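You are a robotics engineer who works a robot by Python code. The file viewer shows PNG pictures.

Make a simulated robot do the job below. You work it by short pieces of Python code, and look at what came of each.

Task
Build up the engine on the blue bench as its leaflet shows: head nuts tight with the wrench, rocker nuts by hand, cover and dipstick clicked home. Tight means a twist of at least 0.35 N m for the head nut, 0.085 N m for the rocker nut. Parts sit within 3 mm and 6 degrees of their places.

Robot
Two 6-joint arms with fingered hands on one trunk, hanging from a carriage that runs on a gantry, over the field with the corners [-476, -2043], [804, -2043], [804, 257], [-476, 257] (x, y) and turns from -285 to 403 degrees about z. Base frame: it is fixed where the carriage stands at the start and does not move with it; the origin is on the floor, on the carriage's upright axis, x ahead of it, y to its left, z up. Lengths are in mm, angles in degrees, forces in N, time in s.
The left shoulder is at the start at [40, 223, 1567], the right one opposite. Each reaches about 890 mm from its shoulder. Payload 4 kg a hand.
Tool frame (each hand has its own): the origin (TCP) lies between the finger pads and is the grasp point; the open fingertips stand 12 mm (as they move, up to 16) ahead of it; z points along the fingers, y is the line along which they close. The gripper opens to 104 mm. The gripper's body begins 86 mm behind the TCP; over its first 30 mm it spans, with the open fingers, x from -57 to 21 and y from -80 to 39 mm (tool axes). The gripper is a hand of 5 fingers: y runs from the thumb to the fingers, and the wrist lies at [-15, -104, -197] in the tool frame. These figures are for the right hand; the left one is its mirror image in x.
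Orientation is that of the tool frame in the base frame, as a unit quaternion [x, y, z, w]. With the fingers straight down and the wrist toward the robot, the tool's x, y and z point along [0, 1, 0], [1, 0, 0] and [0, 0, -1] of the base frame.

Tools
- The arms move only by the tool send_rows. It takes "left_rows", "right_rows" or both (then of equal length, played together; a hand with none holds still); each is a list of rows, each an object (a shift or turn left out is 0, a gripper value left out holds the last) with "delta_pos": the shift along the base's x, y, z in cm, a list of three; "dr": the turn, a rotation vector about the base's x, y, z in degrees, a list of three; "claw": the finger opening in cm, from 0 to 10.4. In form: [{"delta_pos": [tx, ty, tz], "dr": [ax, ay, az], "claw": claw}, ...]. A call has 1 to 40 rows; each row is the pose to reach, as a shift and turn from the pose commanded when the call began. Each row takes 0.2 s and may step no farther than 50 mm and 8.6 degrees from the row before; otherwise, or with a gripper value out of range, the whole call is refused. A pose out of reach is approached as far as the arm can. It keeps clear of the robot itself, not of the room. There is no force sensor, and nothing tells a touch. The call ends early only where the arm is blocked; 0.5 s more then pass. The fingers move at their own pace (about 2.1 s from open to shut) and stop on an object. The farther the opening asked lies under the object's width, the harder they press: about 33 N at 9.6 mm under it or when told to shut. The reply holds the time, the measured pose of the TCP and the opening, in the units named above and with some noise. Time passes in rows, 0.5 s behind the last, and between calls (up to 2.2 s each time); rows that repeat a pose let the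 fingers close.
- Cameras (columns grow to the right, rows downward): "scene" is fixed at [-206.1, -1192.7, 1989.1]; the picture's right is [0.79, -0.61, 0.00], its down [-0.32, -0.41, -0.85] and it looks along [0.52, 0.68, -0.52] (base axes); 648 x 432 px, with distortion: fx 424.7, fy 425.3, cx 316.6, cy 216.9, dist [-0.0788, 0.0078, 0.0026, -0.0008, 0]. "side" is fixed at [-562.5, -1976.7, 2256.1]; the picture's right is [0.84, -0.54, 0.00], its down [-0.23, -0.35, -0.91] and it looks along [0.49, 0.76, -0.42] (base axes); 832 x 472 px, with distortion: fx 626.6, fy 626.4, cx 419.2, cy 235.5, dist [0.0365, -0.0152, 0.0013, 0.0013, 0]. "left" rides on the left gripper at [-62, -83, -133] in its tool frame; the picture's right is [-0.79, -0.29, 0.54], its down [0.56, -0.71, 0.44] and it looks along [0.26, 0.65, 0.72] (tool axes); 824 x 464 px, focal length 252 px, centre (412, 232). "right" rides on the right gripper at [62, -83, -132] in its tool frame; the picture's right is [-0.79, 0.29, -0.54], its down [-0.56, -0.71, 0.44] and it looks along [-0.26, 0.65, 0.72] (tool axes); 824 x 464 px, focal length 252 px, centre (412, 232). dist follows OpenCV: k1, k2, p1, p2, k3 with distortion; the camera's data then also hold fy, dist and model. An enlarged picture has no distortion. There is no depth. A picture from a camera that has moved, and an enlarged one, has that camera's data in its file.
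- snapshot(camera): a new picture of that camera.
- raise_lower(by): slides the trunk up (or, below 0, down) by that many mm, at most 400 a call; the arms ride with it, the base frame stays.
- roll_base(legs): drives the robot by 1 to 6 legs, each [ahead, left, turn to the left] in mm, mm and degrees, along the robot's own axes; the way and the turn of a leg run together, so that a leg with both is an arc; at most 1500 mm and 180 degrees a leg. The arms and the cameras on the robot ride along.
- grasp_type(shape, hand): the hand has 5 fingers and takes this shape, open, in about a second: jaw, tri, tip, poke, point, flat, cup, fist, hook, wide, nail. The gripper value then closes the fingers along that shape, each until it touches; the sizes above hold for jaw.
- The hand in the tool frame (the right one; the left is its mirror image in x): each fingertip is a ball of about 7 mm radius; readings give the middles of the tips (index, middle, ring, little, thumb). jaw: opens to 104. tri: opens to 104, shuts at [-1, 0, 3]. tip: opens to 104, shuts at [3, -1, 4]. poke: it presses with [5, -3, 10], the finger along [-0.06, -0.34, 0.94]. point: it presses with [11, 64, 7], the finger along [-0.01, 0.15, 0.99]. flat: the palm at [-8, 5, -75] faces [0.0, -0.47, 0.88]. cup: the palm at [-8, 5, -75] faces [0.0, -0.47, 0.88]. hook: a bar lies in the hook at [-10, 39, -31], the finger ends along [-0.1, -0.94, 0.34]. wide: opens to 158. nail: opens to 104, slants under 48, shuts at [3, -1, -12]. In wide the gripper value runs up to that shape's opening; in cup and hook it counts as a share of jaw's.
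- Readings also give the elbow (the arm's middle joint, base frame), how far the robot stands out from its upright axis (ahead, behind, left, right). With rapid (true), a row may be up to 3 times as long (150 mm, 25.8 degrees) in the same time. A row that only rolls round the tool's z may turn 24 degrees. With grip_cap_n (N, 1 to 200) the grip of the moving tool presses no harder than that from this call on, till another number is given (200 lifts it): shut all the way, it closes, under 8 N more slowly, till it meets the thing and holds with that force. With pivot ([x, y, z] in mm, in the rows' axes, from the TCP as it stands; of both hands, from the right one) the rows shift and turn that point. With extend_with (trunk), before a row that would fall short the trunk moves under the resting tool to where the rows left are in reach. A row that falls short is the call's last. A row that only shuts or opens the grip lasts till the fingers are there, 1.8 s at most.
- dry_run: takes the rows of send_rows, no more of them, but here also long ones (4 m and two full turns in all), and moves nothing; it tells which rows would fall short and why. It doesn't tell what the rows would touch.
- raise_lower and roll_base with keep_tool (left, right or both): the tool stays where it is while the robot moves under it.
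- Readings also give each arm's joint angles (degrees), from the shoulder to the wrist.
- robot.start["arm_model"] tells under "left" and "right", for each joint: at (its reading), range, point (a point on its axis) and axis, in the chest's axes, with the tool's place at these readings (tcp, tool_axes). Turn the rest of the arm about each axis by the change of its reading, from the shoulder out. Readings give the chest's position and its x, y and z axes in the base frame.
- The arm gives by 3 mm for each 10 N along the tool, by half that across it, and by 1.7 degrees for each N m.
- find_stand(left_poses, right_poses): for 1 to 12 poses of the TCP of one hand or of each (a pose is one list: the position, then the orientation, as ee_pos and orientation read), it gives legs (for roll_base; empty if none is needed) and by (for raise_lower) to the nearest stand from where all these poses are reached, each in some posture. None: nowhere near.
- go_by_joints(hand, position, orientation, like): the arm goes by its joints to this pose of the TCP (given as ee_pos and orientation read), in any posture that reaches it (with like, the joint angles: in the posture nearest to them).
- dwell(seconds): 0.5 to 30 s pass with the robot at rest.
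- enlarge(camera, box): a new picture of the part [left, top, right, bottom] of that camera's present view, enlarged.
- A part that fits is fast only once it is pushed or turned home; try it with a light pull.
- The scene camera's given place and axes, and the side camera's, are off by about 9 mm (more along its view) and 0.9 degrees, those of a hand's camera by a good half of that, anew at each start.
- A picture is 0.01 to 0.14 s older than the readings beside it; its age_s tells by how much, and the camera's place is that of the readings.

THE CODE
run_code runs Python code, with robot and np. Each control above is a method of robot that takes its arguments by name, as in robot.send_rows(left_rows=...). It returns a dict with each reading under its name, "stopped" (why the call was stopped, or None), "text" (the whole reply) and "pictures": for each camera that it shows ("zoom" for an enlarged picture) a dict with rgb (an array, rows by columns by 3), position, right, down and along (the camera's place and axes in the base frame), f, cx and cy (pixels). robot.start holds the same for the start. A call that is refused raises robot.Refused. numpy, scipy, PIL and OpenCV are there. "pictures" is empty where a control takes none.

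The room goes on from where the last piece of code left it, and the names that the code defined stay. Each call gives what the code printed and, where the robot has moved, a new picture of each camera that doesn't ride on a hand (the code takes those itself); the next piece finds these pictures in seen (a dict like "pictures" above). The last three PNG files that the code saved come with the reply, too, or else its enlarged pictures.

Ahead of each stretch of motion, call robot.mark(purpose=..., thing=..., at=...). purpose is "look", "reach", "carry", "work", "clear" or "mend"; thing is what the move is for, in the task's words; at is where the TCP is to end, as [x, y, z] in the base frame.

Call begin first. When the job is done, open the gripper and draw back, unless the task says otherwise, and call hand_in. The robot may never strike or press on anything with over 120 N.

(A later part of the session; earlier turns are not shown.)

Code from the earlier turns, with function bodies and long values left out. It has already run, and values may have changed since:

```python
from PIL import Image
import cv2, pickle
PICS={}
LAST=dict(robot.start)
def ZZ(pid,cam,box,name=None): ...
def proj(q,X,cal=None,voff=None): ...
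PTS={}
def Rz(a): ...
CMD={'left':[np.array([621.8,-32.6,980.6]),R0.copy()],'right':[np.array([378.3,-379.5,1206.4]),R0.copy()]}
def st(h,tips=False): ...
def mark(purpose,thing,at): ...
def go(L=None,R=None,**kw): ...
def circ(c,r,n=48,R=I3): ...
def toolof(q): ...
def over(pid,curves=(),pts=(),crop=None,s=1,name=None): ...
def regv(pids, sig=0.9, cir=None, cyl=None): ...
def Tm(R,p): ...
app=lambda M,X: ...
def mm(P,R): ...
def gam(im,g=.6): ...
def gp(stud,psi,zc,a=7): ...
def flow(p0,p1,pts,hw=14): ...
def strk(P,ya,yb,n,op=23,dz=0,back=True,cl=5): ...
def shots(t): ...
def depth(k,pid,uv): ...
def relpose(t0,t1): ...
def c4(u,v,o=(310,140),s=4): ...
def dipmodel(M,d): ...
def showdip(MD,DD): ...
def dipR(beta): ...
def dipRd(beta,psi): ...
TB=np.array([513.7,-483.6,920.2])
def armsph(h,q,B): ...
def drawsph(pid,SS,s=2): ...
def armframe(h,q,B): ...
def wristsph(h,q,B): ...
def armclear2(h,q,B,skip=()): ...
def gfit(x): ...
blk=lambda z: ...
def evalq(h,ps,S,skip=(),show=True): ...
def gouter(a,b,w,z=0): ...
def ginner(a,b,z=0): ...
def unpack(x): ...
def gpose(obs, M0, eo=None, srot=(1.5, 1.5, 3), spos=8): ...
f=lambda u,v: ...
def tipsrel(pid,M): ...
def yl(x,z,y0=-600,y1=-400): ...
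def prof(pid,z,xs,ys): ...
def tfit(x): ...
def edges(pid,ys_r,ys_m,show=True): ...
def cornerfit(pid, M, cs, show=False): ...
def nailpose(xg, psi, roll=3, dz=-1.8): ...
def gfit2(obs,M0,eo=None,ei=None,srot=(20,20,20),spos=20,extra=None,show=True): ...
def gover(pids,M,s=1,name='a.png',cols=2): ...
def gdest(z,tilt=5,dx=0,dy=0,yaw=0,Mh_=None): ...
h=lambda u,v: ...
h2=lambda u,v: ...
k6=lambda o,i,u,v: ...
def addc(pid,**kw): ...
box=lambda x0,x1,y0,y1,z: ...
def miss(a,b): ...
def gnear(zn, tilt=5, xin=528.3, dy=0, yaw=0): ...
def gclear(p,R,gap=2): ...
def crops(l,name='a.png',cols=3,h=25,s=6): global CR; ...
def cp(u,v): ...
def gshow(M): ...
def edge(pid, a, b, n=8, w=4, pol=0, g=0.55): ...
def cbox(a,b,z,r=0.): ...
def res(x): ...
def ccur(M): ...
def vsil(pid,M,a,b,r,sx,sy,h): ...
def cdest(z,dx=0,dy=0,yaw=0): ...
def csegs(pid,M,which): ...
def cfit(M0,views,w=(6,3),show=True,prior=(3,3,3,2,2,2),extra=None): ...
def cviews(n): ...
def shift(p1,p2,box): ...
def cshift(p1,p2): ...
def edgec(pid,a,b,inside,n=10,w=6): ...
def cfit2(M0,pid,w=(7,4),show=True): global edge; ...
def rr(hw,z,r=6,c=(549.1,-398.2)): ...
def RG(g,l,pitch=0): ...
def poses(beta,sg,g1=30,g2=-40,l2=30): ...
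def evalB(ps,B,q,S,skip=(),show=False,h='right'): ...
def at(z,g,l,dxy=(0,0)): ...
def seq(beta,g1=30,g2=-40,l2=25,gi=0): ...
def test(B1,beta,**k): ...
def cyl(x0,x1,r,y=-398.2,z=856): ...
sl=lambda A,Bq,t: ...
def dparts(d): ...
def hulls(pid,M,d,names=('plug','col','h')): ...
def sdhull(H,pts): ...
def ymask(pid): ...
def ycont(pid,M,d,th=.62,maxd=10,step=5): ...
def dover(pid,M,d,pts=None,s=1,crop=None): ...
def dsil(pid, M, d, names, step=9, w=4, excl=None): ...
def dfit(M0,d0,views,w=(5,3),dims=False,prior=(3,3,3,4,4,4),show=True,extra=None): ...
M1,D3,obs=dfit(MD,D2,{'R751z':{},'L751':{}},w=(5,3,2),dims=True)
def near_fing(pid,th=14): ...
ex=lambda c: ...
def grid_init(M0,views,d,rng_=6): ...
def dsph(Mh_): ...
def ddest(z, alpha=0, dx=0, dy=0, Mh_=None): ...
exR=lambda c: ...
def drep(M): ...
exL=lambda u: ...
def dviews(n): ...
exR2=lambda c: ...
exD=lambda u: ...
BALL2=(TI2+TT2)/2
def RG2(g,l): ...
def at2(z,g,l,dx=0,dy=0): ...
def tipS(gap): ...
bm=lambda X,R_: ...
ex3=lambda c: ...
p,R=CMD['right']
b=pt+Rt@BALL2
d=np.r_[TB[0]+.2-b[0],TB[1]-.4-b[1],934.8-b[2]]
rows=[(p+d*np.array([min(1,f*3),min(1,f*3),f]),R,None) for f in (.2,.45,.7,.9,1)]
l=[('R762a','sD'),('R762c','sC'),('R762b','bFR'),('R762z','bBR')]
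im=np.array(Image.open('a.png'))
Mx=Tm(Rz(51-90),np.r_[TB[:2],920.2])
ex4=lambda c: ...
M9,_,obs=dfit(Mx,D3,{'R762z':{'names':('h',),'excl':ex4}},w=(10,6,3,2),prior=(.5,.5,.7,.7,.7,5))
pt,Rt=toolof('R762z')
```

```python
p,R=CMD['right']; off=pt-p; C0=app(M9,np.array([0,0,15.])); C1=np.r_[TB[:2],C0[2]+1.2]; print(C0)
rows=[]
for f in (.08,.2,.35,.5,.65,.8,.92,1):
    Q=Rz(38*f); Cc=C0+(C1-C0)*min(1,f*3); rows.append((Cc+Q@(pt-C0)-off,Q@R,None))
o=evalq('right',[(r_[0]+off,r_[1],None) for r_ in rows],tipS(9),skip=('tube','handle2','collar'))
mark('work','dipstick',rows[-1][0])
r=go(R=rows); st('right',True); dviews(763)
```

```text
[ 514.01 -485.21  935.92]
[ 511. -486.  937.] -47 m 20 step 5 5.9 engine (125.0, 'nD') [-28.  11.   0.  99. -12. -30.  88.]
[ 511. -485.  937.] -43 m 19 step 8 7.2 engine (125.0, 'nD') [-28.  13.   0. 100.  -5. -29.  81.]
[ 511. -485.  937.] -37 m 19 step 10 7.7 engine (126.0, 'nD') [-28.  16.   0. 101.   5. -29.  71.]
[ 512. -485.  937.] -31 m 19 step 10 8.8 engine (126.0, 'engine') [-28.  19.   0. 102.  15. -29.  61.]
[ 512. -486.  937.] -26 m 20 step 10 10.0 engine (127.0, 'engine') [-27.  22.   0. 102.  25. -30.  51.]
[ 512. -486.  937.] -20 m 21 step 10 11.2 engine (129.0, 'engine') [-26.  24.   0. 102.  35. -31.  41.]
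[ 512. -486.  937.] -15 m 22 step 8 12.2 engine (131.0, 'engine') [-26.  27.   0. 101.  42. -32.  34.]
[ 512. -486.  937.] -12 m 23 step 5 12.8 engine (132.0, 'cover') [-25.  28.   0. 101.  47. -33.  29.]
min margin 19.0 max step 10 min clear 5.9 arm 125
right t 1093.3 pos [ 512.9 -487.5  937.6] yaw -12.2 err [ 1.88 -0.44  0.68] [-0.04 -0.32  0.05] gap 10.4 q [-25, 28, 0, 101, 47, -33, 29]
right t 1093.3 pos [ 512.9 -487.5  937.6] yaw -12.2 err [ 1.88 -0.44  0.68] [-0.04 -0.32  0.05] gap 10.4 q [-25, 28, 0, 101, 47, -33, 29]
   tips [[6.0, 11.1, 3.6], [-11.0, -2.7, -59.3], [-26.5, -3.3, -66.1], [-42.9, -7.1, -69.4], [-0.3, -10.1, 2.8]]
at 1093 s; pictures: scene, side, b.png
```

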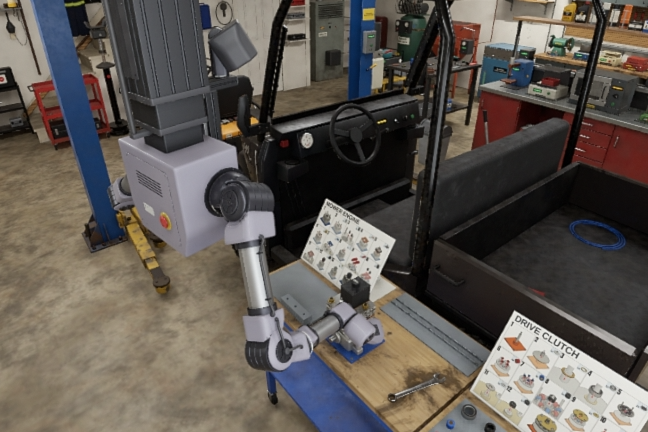

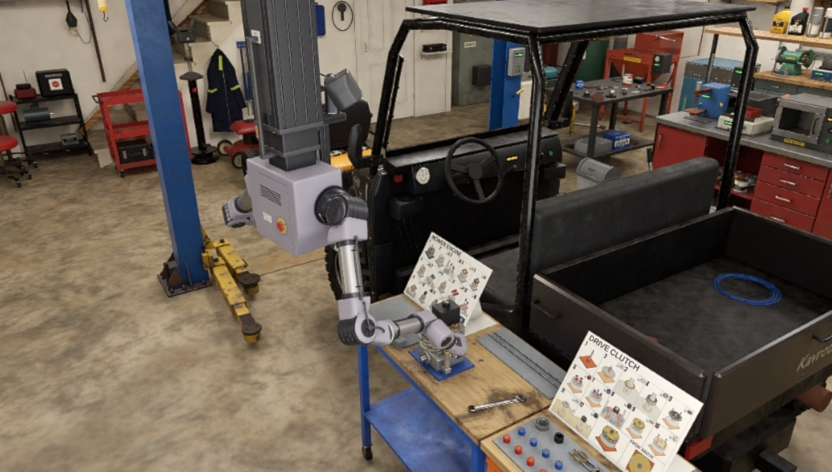

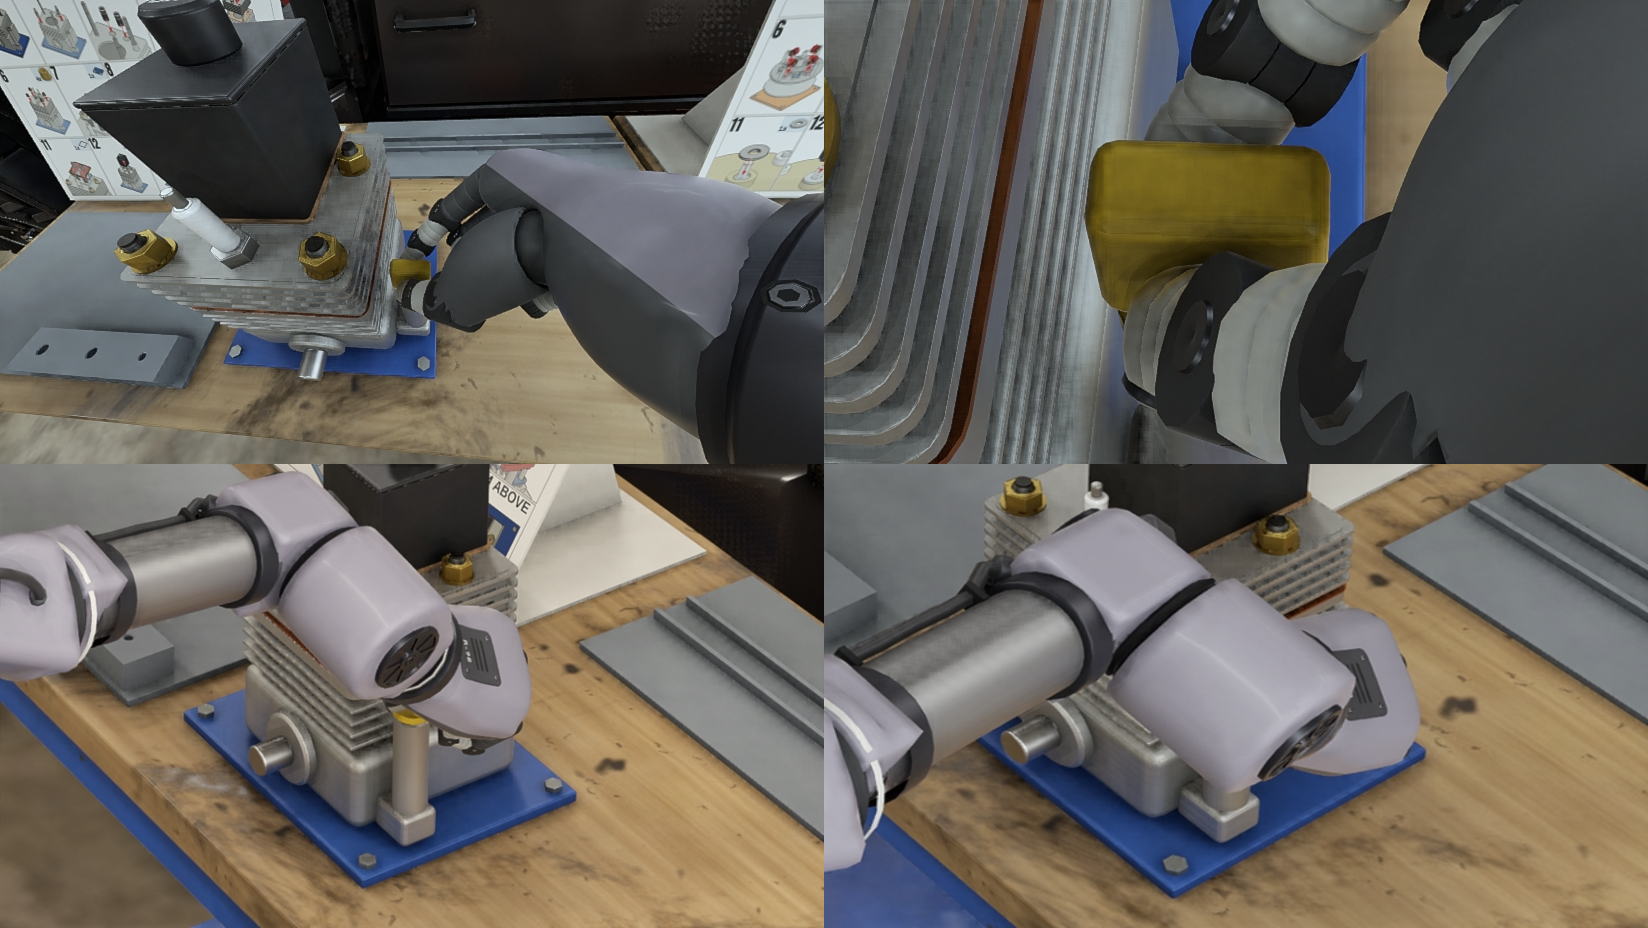

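```python
def lmk(n):
    q=PICS['R%d'%n]; l=[]
    for k,sfx in (('sD','a'),('sC','c'),('bFR','b'),('bFL','d')):
        c=proj(q,PTS[k]); ZZ('R%d%s'%(n,sfx),'right',[c[0]-70,c[1]-39.5,c[0]+70,c[1]+39.5]); l.append(('R%d%s'%(n,sfx),k))
    crops([(p_,proj(p_,PTS[k])) for p_,k in l],cols=2,h=75,s=3)
    im=np.array(Image.open('a.png')); Image.fromarray(gam(im,.7)).save('a.png')
lmk(763)
Image.fromarray(np.hstack([np.array(over(k,[circ(TB,11)],s=6,crop=(370,200,470,290))) for k in ('D760','D763')])).save('b.png')
```

```text
R763a [339 159]
R763c [334 154]
R763b [339 159]
R763d [338 157]
at 1093 s; pictures: a.png, b.png
```

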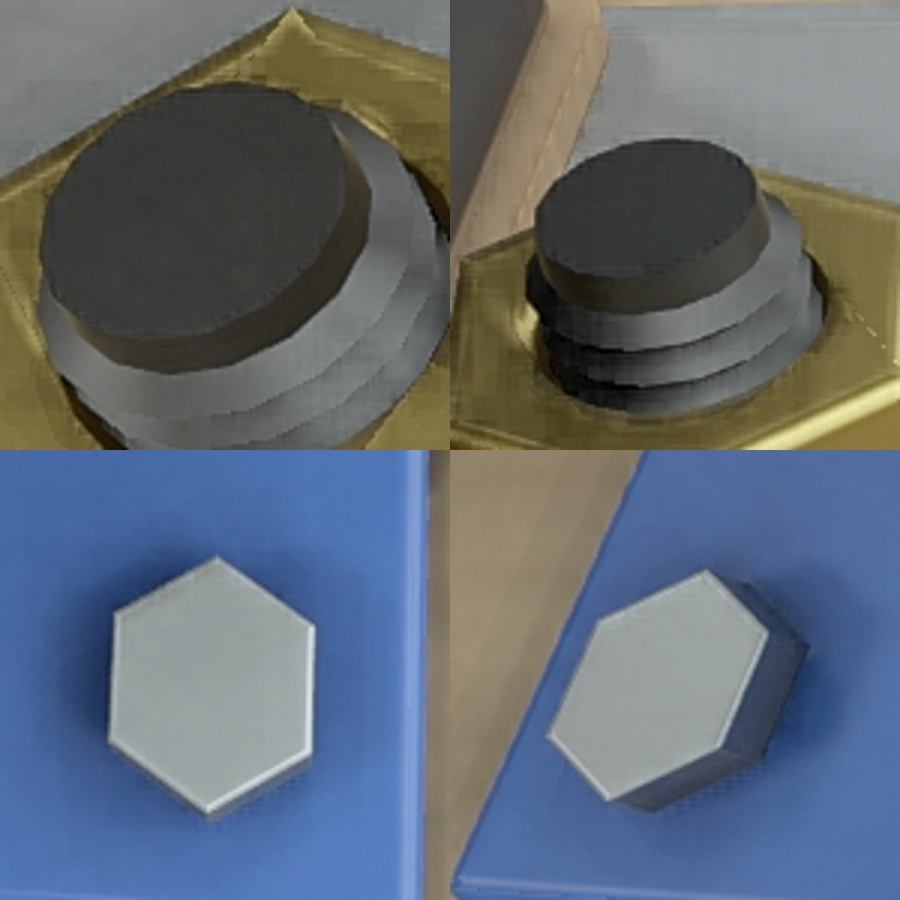

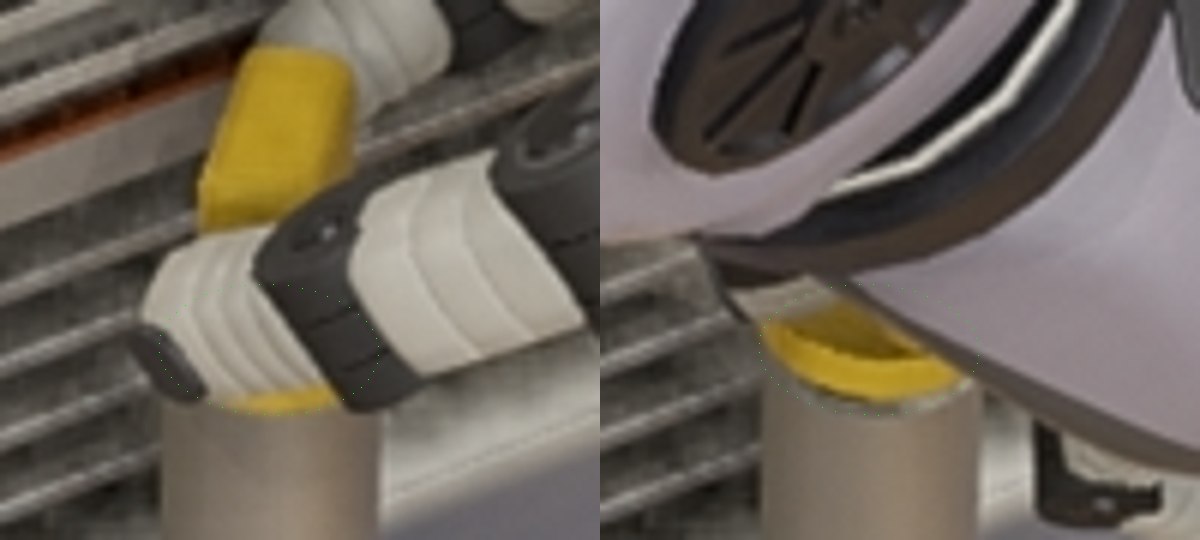

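```python
addc('R763a',sD=cp(194,210)); addc('R763c',sC=cp(646,208)); addc('R763b',bFR=cp(212,685)); addc('R763d',bFL=cp(657,685)); regv(['R763a','R763c','R763b','R763d'],sig=1.5)
Mx=Tm(Rz(0),np.r_[TB[:2],922.2])
M10,_,obs=dfit(Mx,D3,{'R763z':{'names':('h',),'excl':ex4}},w=(10,6,3,2),prior=(.4,.4,.7,1,1,5)); drep(M10)
Image.fromarray(dover('R763z',M10,D3,obs['R763z'],s=3,crop=(220,110,540,360))).save('b.png')
pt,Rt=toolof('R763z'); print(pt,CMD['right'][0])
for t in (LAST['right_fingertips'][0],LAST['right_fingertips'][4]): X=pt+Rt@np.array(t); print(X,app(np.linalg.inv(M10),X))
print('engine yaw from studs',np.degrees(np.arctan2(*(PTS['sB']+PTS['sC']-PTS['sA']-PTS['sD'])[[1,0]])))
```

```text
R763a off [-0.09 -0.51 -1.01] [ 0.02 -0.1  -0.07] res [-1.   0.3  1.6  0.4  1.2 -1.1 -0.8 -0.4]
d [-4.25 -1.46 10.31  0.62 -0.22 -0.5 ] sd [0.52 0.15 0.42 0.5  1.09 0.43] n {'R763z': 52} med 0.45 dims [49.77  9.87  6.56  4.76 11.98 22.83 25.76 11.19  2.07  2.31]
collar [ 509.45 -485.06  932.51] off [-4.25 -1.46] tip [ 509.68 -484.42  872.92] tip off [-4.02 -0.82] tilt [-0.22 -0.62] alpha 89.5
[ 512.79 -487.27  937.52] [ 511.02 -487.06  936.92]
[ 525.12 -482.83  936.81] [15.67  2.4   4.21]
[ 503.01 -483.67  936.4 ] [-6.43  1.37  3.9 ]
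engine yaw from studs -0.046291602209210365
at 1093 s; pictures: b.png
```

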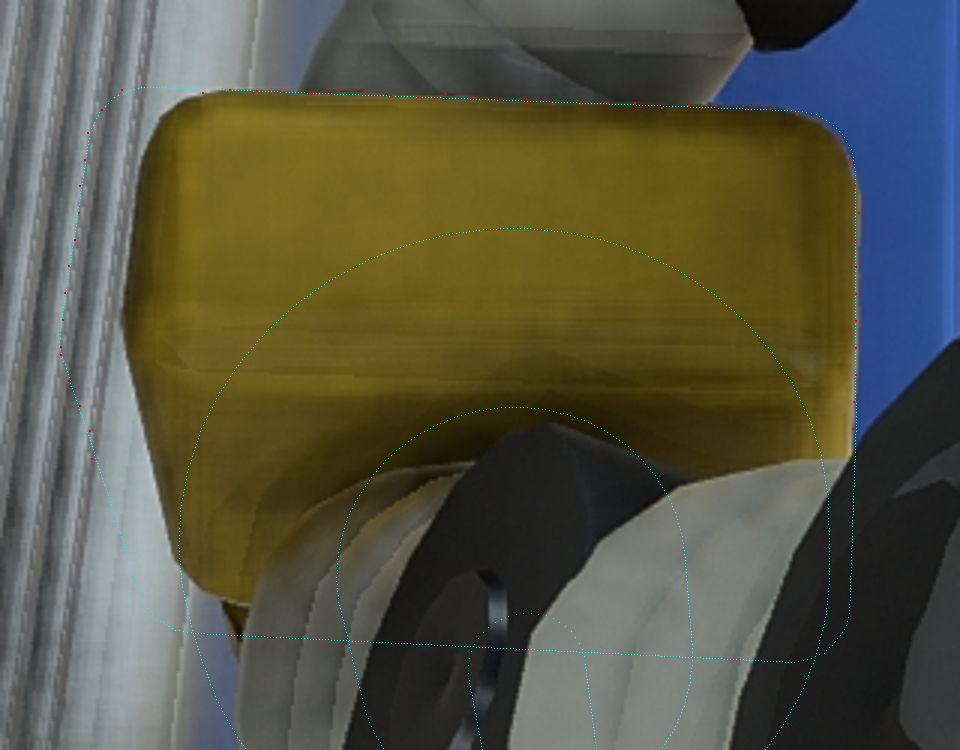

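```python
p2,R2=toolof('R762z'); Mdh2=np.linalg.inv(Tm(R2,p2))@M9; Mx=Tm(Rt,pt)@Mdh2; drep(Mx)
M10,_,obs=dfit(Mx,D3,{'R763z':{'names':('h',),'excl':ex4}},w=(6,3,2),prior=(.6,.6,.7,1,1,3)); drep(M10)
Image.fromarray(np.hstack([dover('R763z',M10,D3,obs['R763z'],s=2,crop=(220,90,540,360)),dover('D763',M10,D3,s=6,crop=(370,200,470,290))])).save('b.png')
print(app(M10,np.array([0,0,15.]))); 
for t in (LAST['right_fingertips'][0],LAST['right_fingertips'][4]): X=pt+Rt@np.array(t); print(X,app(np.linalg.inv(M10),X))
```

```text
collar [ 513.91 -484.55  922.16] off [ 0.21 -0.95] tip [ 512.44 -482.93  862.6 ] tip off [-1.26  0.67] tilt [ 1.41 -1.56] alpha 90.2
d [0.06 0.08 0.77 0.28 0.33 0.19] sd [0.38 0.17 0.32 0.37 0.91 0.34] n {'R763z': 54} med 0.33 dims [49.77  9.87  6.56  4.76 11.98 22.83 25.76 11.19  2.07  2.31]
collar [ 513.97 -484.47  922.94] off [ 0.27 -0.87] tip [ 512.15 -482.57  863.39] tip off [-1.55  1.03] tilt [ 1.75 -1.83] alpha 90.4
[ 514.43 -484.95  937.92]
[ 525.12 -482.83  936.81] [10.74  2.01 14.14]
[ 503.01 -483.67  936.4 ] [-11.36   1.3   13.09]
at 1093 s; pictures: b.png
```

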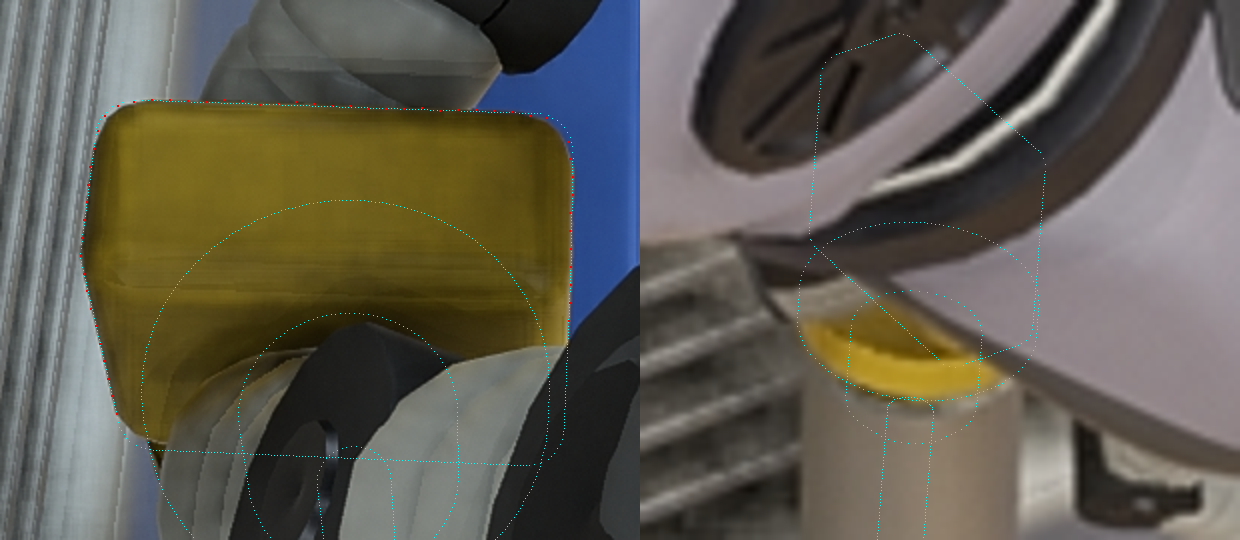

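```python
p,R=CMD['right']; pD0=p+np.array([-.5,1.0,-2.4])
mark('work','dipstick',pD0)
rows=[(p+[-.5,1,-1.2],R,None),(pD0,R,None)]+[(pD0+np.array([0,.27,-1])*d,R,None) for d in (1.7,3.4,5.1,6.8)]
r=go(R=rows,cap=15); st('right',True); dviews(764)
Image.fromarray(np.hstack([np.array(over(k,[circ(TB,11)],s=6,crop=(370,200,470,290))) for k in ('D763','D764')])).save('a.png')
```

```text
right t 1094.8 pos [ 513.  -486.3  933.7] yaw -12.3 err [ 2.48 -2.07  5.98] [ 0.14 -0.32 -0.04] gap 9.8 q [-24, 28, 0, 100, 48, -33, 28]
right t 1094.8 pos [ 513.  -486.3  933.7] yaw -12.3 err [ 2.48 -2.07  5.98] [ 0.14 -0.32 -0.04] gap 9.8 q [-24, 28, 0, 100, 48, -33, 28]
   tips [[6.1, 10.3, 2.6], [-11.0, -2.7, -59.3], [-26.5, -3.3, -66.1], [-42.9, -7.1, -69.4], [0.0, -9.1, 3.0]]
at 1095 s; pictures: scene, side, b.png, a.png
```

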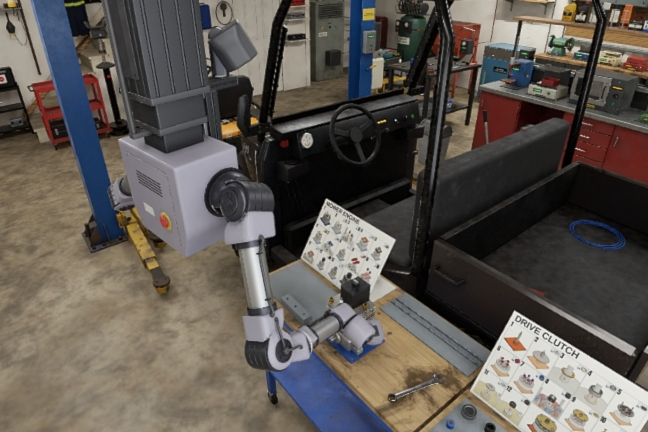

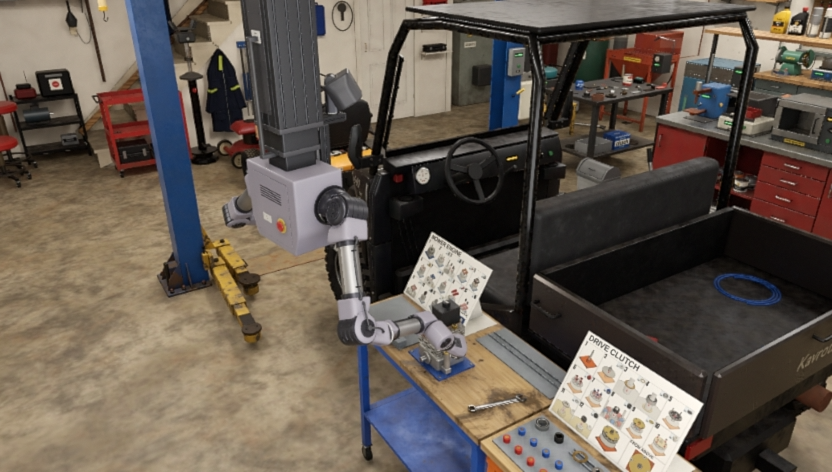

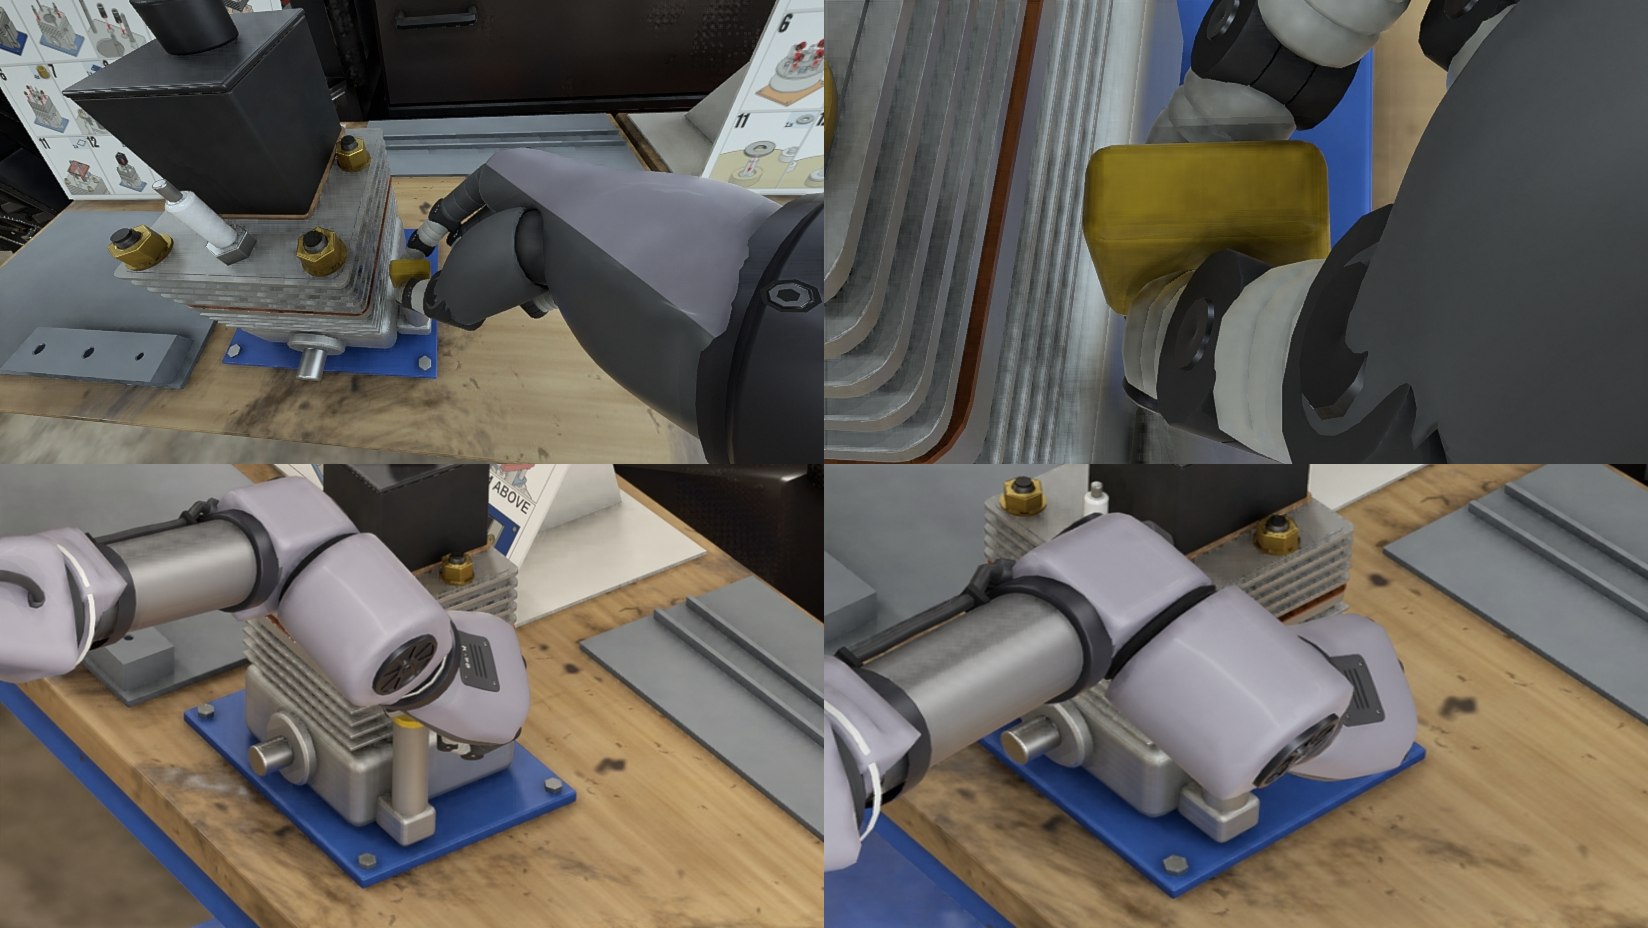

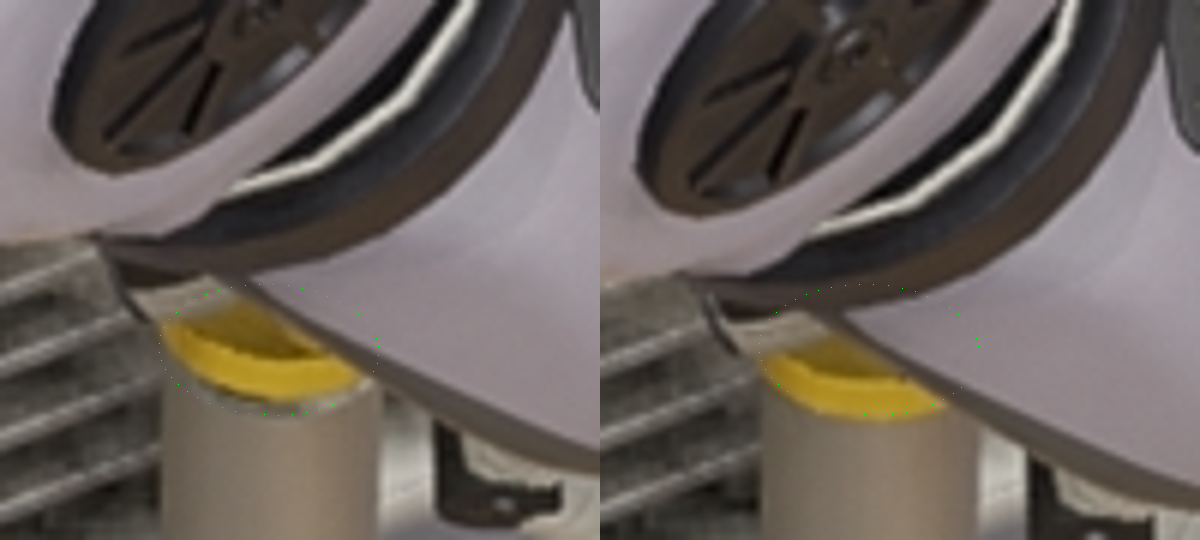

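```python
lmk(764)
```

```text
R764a [339 159]
R764c [339 154]
R764b [335 155]
R764d [336 159]
at 1095 s; pictures: a.png
```

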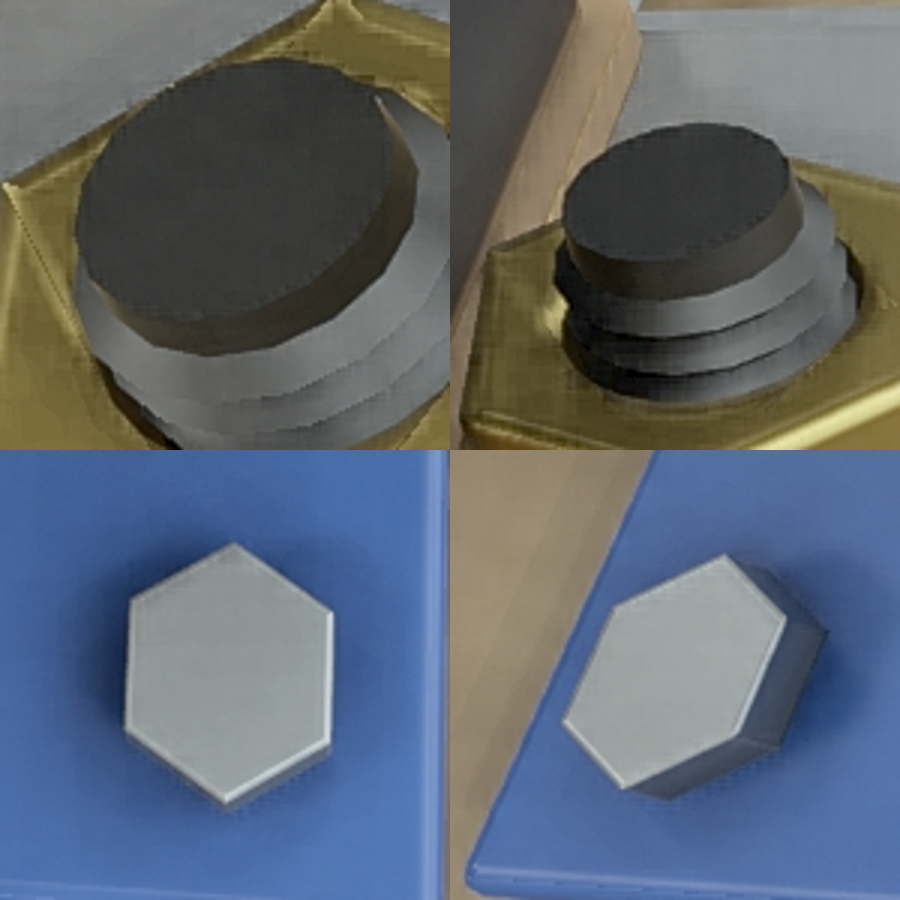

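```python
addc('R764a',sD=cp(233,188)); addc('R764c',sC=cp(677,192)); addc('R764b',bFR=cp(229,672)); addc('R764d',bFL=cp(674,671)); regv(['R764a','R764c','R764b','R764d'],sig=1.5)
pt,Rt=toolof('R764z'); p3,R3=toolof('R763z'); Mx=Tm(Rt,pt)@np.linalg.inv(Tm(R3,p3))@M10; drep(Mx)
M11,_,obs=dfit(Mx,D3,{'R764z':{'names':('h',),'excl':ex4}},w=(7,4,2),prior=(.7,.7,1,2,2,4)); drep(M11)
M11b,_,obs=dfit(Tm(Rz(2),np.r_[TB[:2],920.2]),D3,{'R764z':{'names':('h',),'excl':ex4}},w=(7,4,2),prior=(1,1,.5,.05,.05,4)); drep(M11b)
Image.fromarray(np.hstack([dover('R764z',M11,D3,obs['R764z'],s=2,crop=(220,90,540,360)),dover('R764z',M11b,D3,s=2,crop=(220,90,540,360))])).save('b.png'); print(pt,CMD['right'][0])
```

```text
R764a off [-0.58  0.41 -1.15] [ 0.   -0.07 -0.03] res [-1.   0.2  1.1  0.5  1.5 -1.1 -0.7 -0.3]
collar [ 514.04 -483.38  918.66] off [0.34 0.22] tip [ 512.31 -481.3   859.12] tip off [-1.39  2.3 ] tilt [ 1.66 -1.99] alpha 90.4
d [-0.66 -0.93  0.53 -2.81  0.94  2.55] sd [0.46 0.14 0.43 0.47 1.49 0.4 ] n {'R764z': 57} med 0.32 dims [49.77  9.87  6.56  4.76 11.98 22.83 25.76 11.19  2.07  2.31]
collar [ 513.38 -484.31  919.19] off [-0.32 -0.71] tip [ 510.66 -485.25  859.66] tip off [-3.04 -1.65] tilt [2.62 0.91] alpha 92.9
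d [ 0.25 -0.52 -0.11  0.    0.    1.36] sd [0.14 0.06 0.25 0.05 0.05 0.3 ] n {'R764z': 55} med 0.27 dims [49.77  9.87  6.56  4.76 11.98 22.83 25.76 11.19  2.07  2.31]
collar [ 513.95 -484.12  920.09] off [ 0.25 -0.52] tip [ 513.94 -484.12  860.49] tip off [ 0.24 -0.52] tilt [ 0. -0.] alpha 93.4
[ 512.84 -486.22  933.23] [ 510.52 -484.23  927.72]
at 1095 s; pictures: b.png
```

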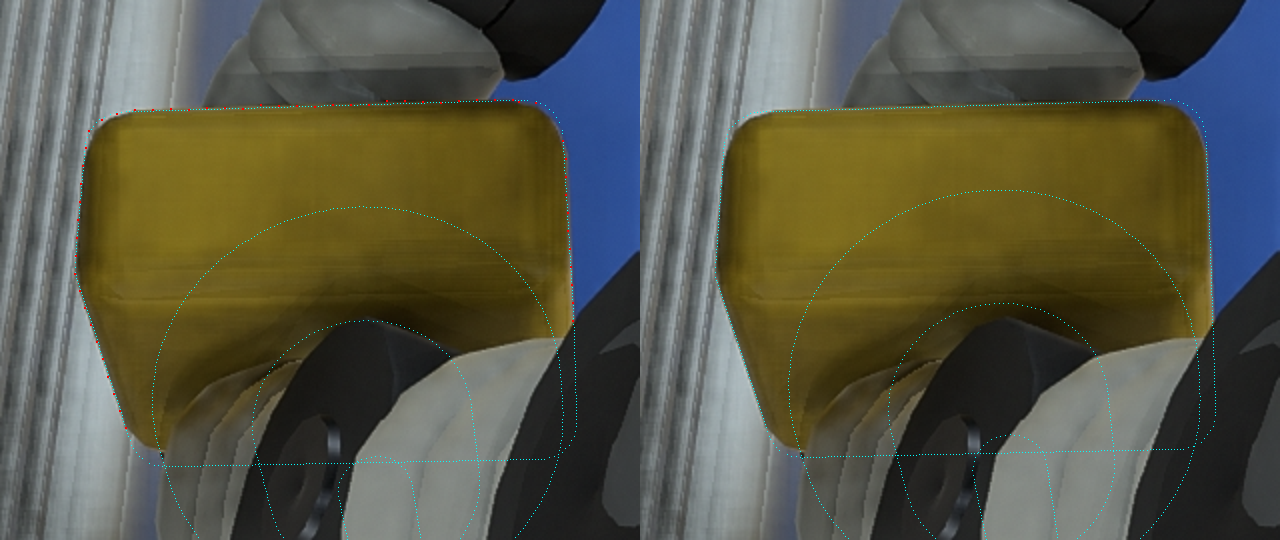

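```python
p,R=CMD['right']; Cc=np.r_[TB[:2],935.]-(toolof('R763z')[0]-(pD0-np.array([-.5,1.0,-2.4])))
def tw(pp_,a): return (np.r_[Cc[:2],pp_[2]]+Rz(a)@np.r_[pp_[:2]-Cc[:2],0],Rz(a)@R,None)
rows=[tw(pD0+np.array([0,.27,-1])*4,0),tw(pD0+np.array([0,.27,-1])*1.5,-1.5),tw(pD0+[0,0,.5],-3),tw(pD0+[0,0,2.2],-3),tw(pD0+[0,0,3.8],-3),tw(pD0+[0,0,5],-3)]
print([(r_[0]-p).round(1) for r_ in rows])
r=go(R=rows,cap=1.5); st('right',True); dviews(765); lmk(765)
Image.fromarray(np.hstack([np.array(over(k,[circ(TB,11)],s=6,crop=(370,200,470,290))) for k in ('D764','D765')])).save('c.png')
```

```text
[array([ 0. , -0.8,  2.8]), array([-0.1, -1.4,  5.3]), array([-0.1, -1.8,  7.3]), array([-0.1, -1.8,  9. ]), array([-0.1, -1.8, 10.6]), array([-0.1, -1.8, 11.8])]
right t 1096.4 pos [ 511.4 -485.2  939.9] yaw -15.6 err [1.01 0.79 0.38] [-0.19 -0.13 -0.25] gap 9.7 q [-26, 27, 0, 102, 41, -32, 35]
right t 1096.4 pos [ 511.4 -485.2  939.9] yaw -15.6 err [1.01 0.79 0.38] [-0.19 -0.13 -0.25] gap 9.7 q [-26, 27, 0, 102, 41, -32, 35]
   tips [[7.1, 11.4, 3.9], [-9.6, -4.0, -51.1], [-25.9, -6.4, -59.2], [-41.7, -8.9, -64.9], [0.0, -12.4, 3.2]]
R765a [335 158]
R765c [339 159]
R765b [338 157]
R765d [336 154]
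at 1096 s; pictures: scene, side, b.png, a.png, c.png
```

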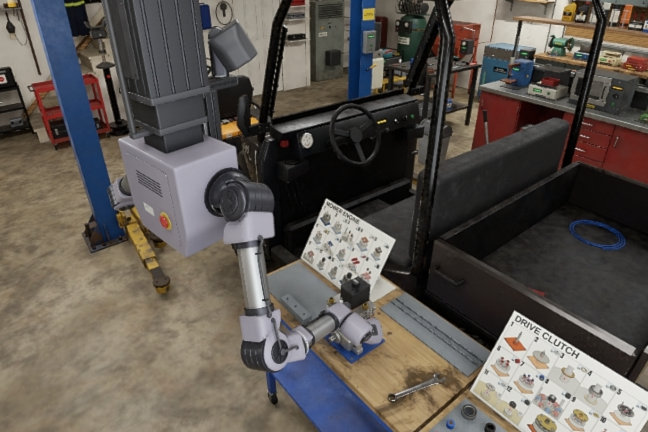

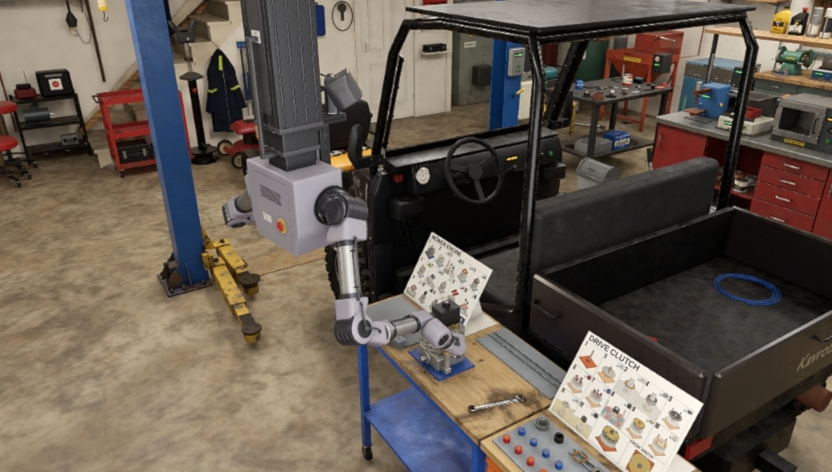

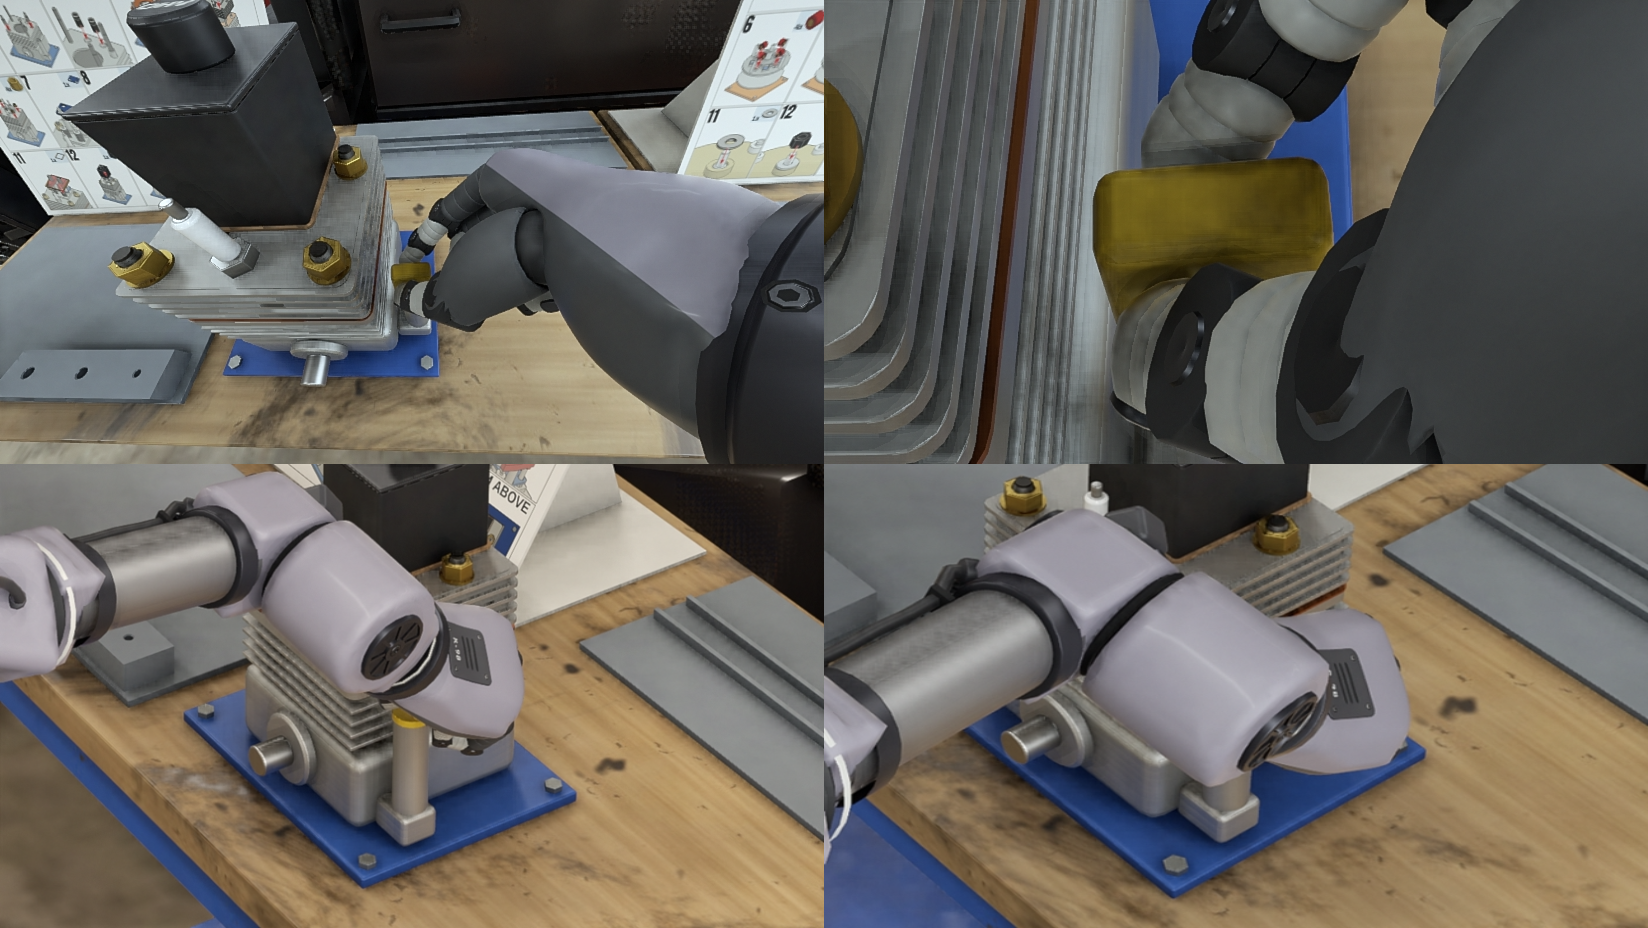

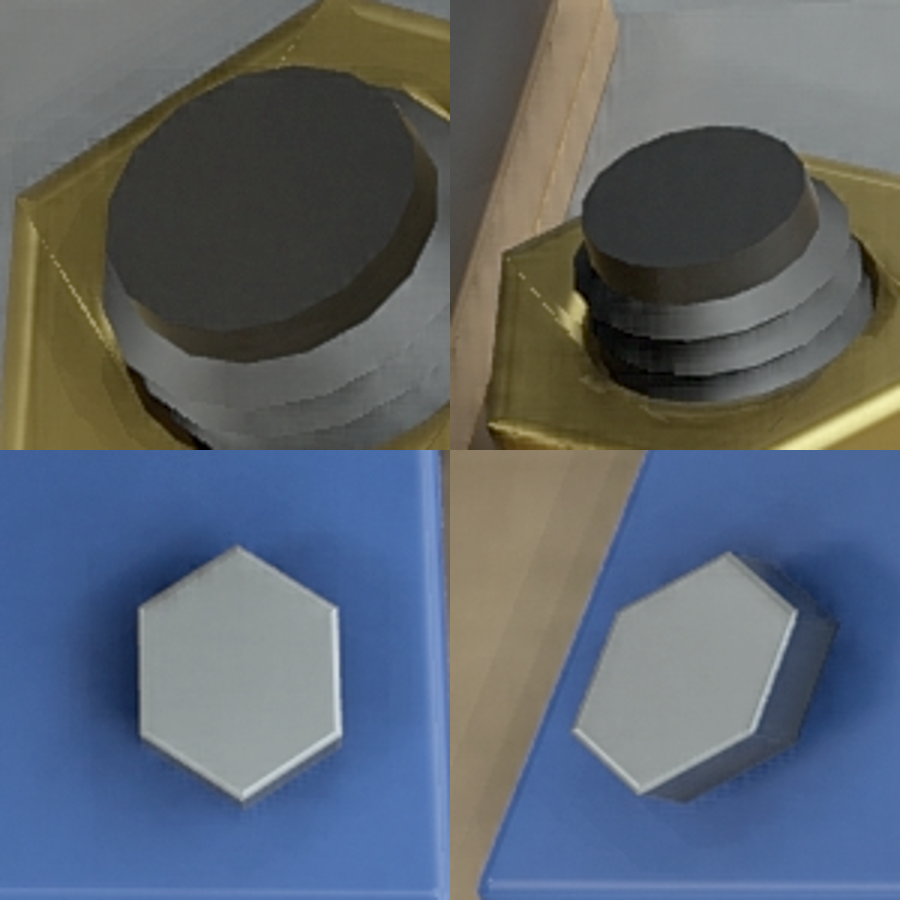

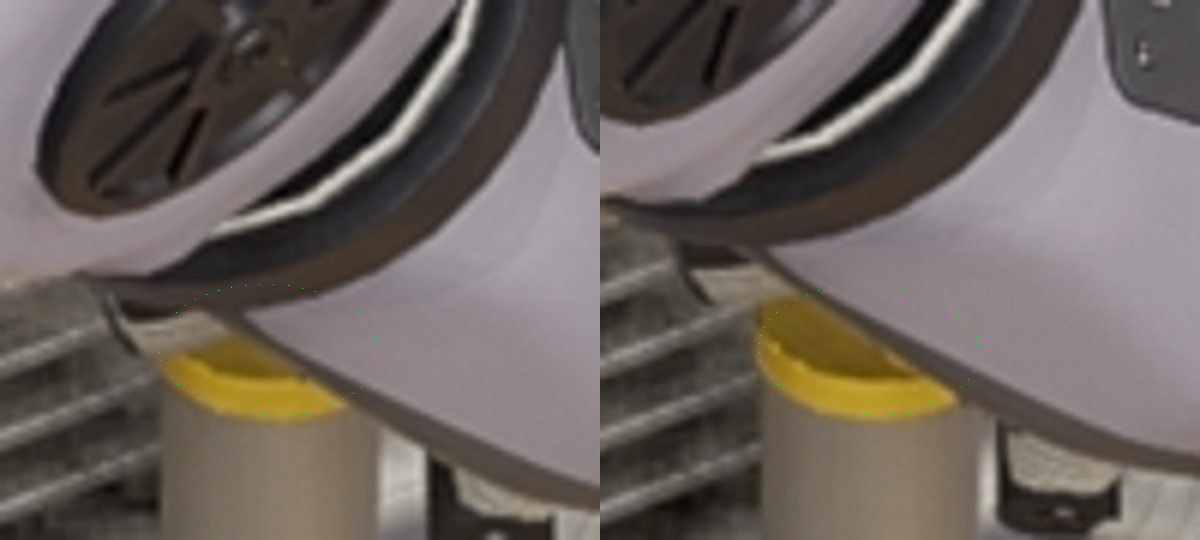

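```python
addc('R765a',sD=cp(260,198)); addc('R765c',sC=cp(694,195)); addc('R765b',bFR=cp(240,672)); addc('R765d',bFL=cp(685,672)); regv(['R765a','R765c','R765b','R765d'],sig=1.5)
ex5=lambda c:(c[1]>262 and c[0]>295) or c[1]>305
M12,_,obs=dfit(M11b,D3,{'R765z':{'names':('h',),'excl':ex5}},w=(7,4,2),prior=(1,1,1,.05,.05,4)); drep(M12)
Image.fromarray(dover('R765z',M12,D3,obs['R765z'],s=2,crop=(220,90,540,360))).save('b.png')
src=np.float32([[442,120],[702,294],[594,462],[338,303]]); W_,H_=204*4,160*4
Hm=cv2.getPerspectiveTransform(src,np.float32([[20,20],[20+W_,20],[20+W_,20+H_],[20,20+H_]]))
Image.fromarray(gam(cv2.warpPerspective(PICS['R750l']['rgb'],Hm,(W_+40,H_+40),flags=cv2.INTER_CUBIC),.7)).save('a.png')
```

```text
R765a off [-0.21  1.18 -1.03] [-0.02 -0.01 -0.03] res [-1.4 -0.1  1.4  0.8  1.5 -0.8 -0.5 -0.2]
d [ 0.23  0.09 -0.38 -0.   -0.    0.04] sd [0.2  0.06 0.37 0.05 0.05 0.29] n {'R765z': 48} med 0.38 dims [49.77  9.87  6.56  4.76 11.98 22.83 25.76 11.19  2.07  2.31]
collar [ 514.17 -484.03  919.71] off [ 0.47 -0.43] tip [ 514.17 -484.03  860.11] tip off [ 0.47 -0.43] tilt [ 0. -0.] alpha 93.4
at 1096 s; pictures: b.png, a.png
```

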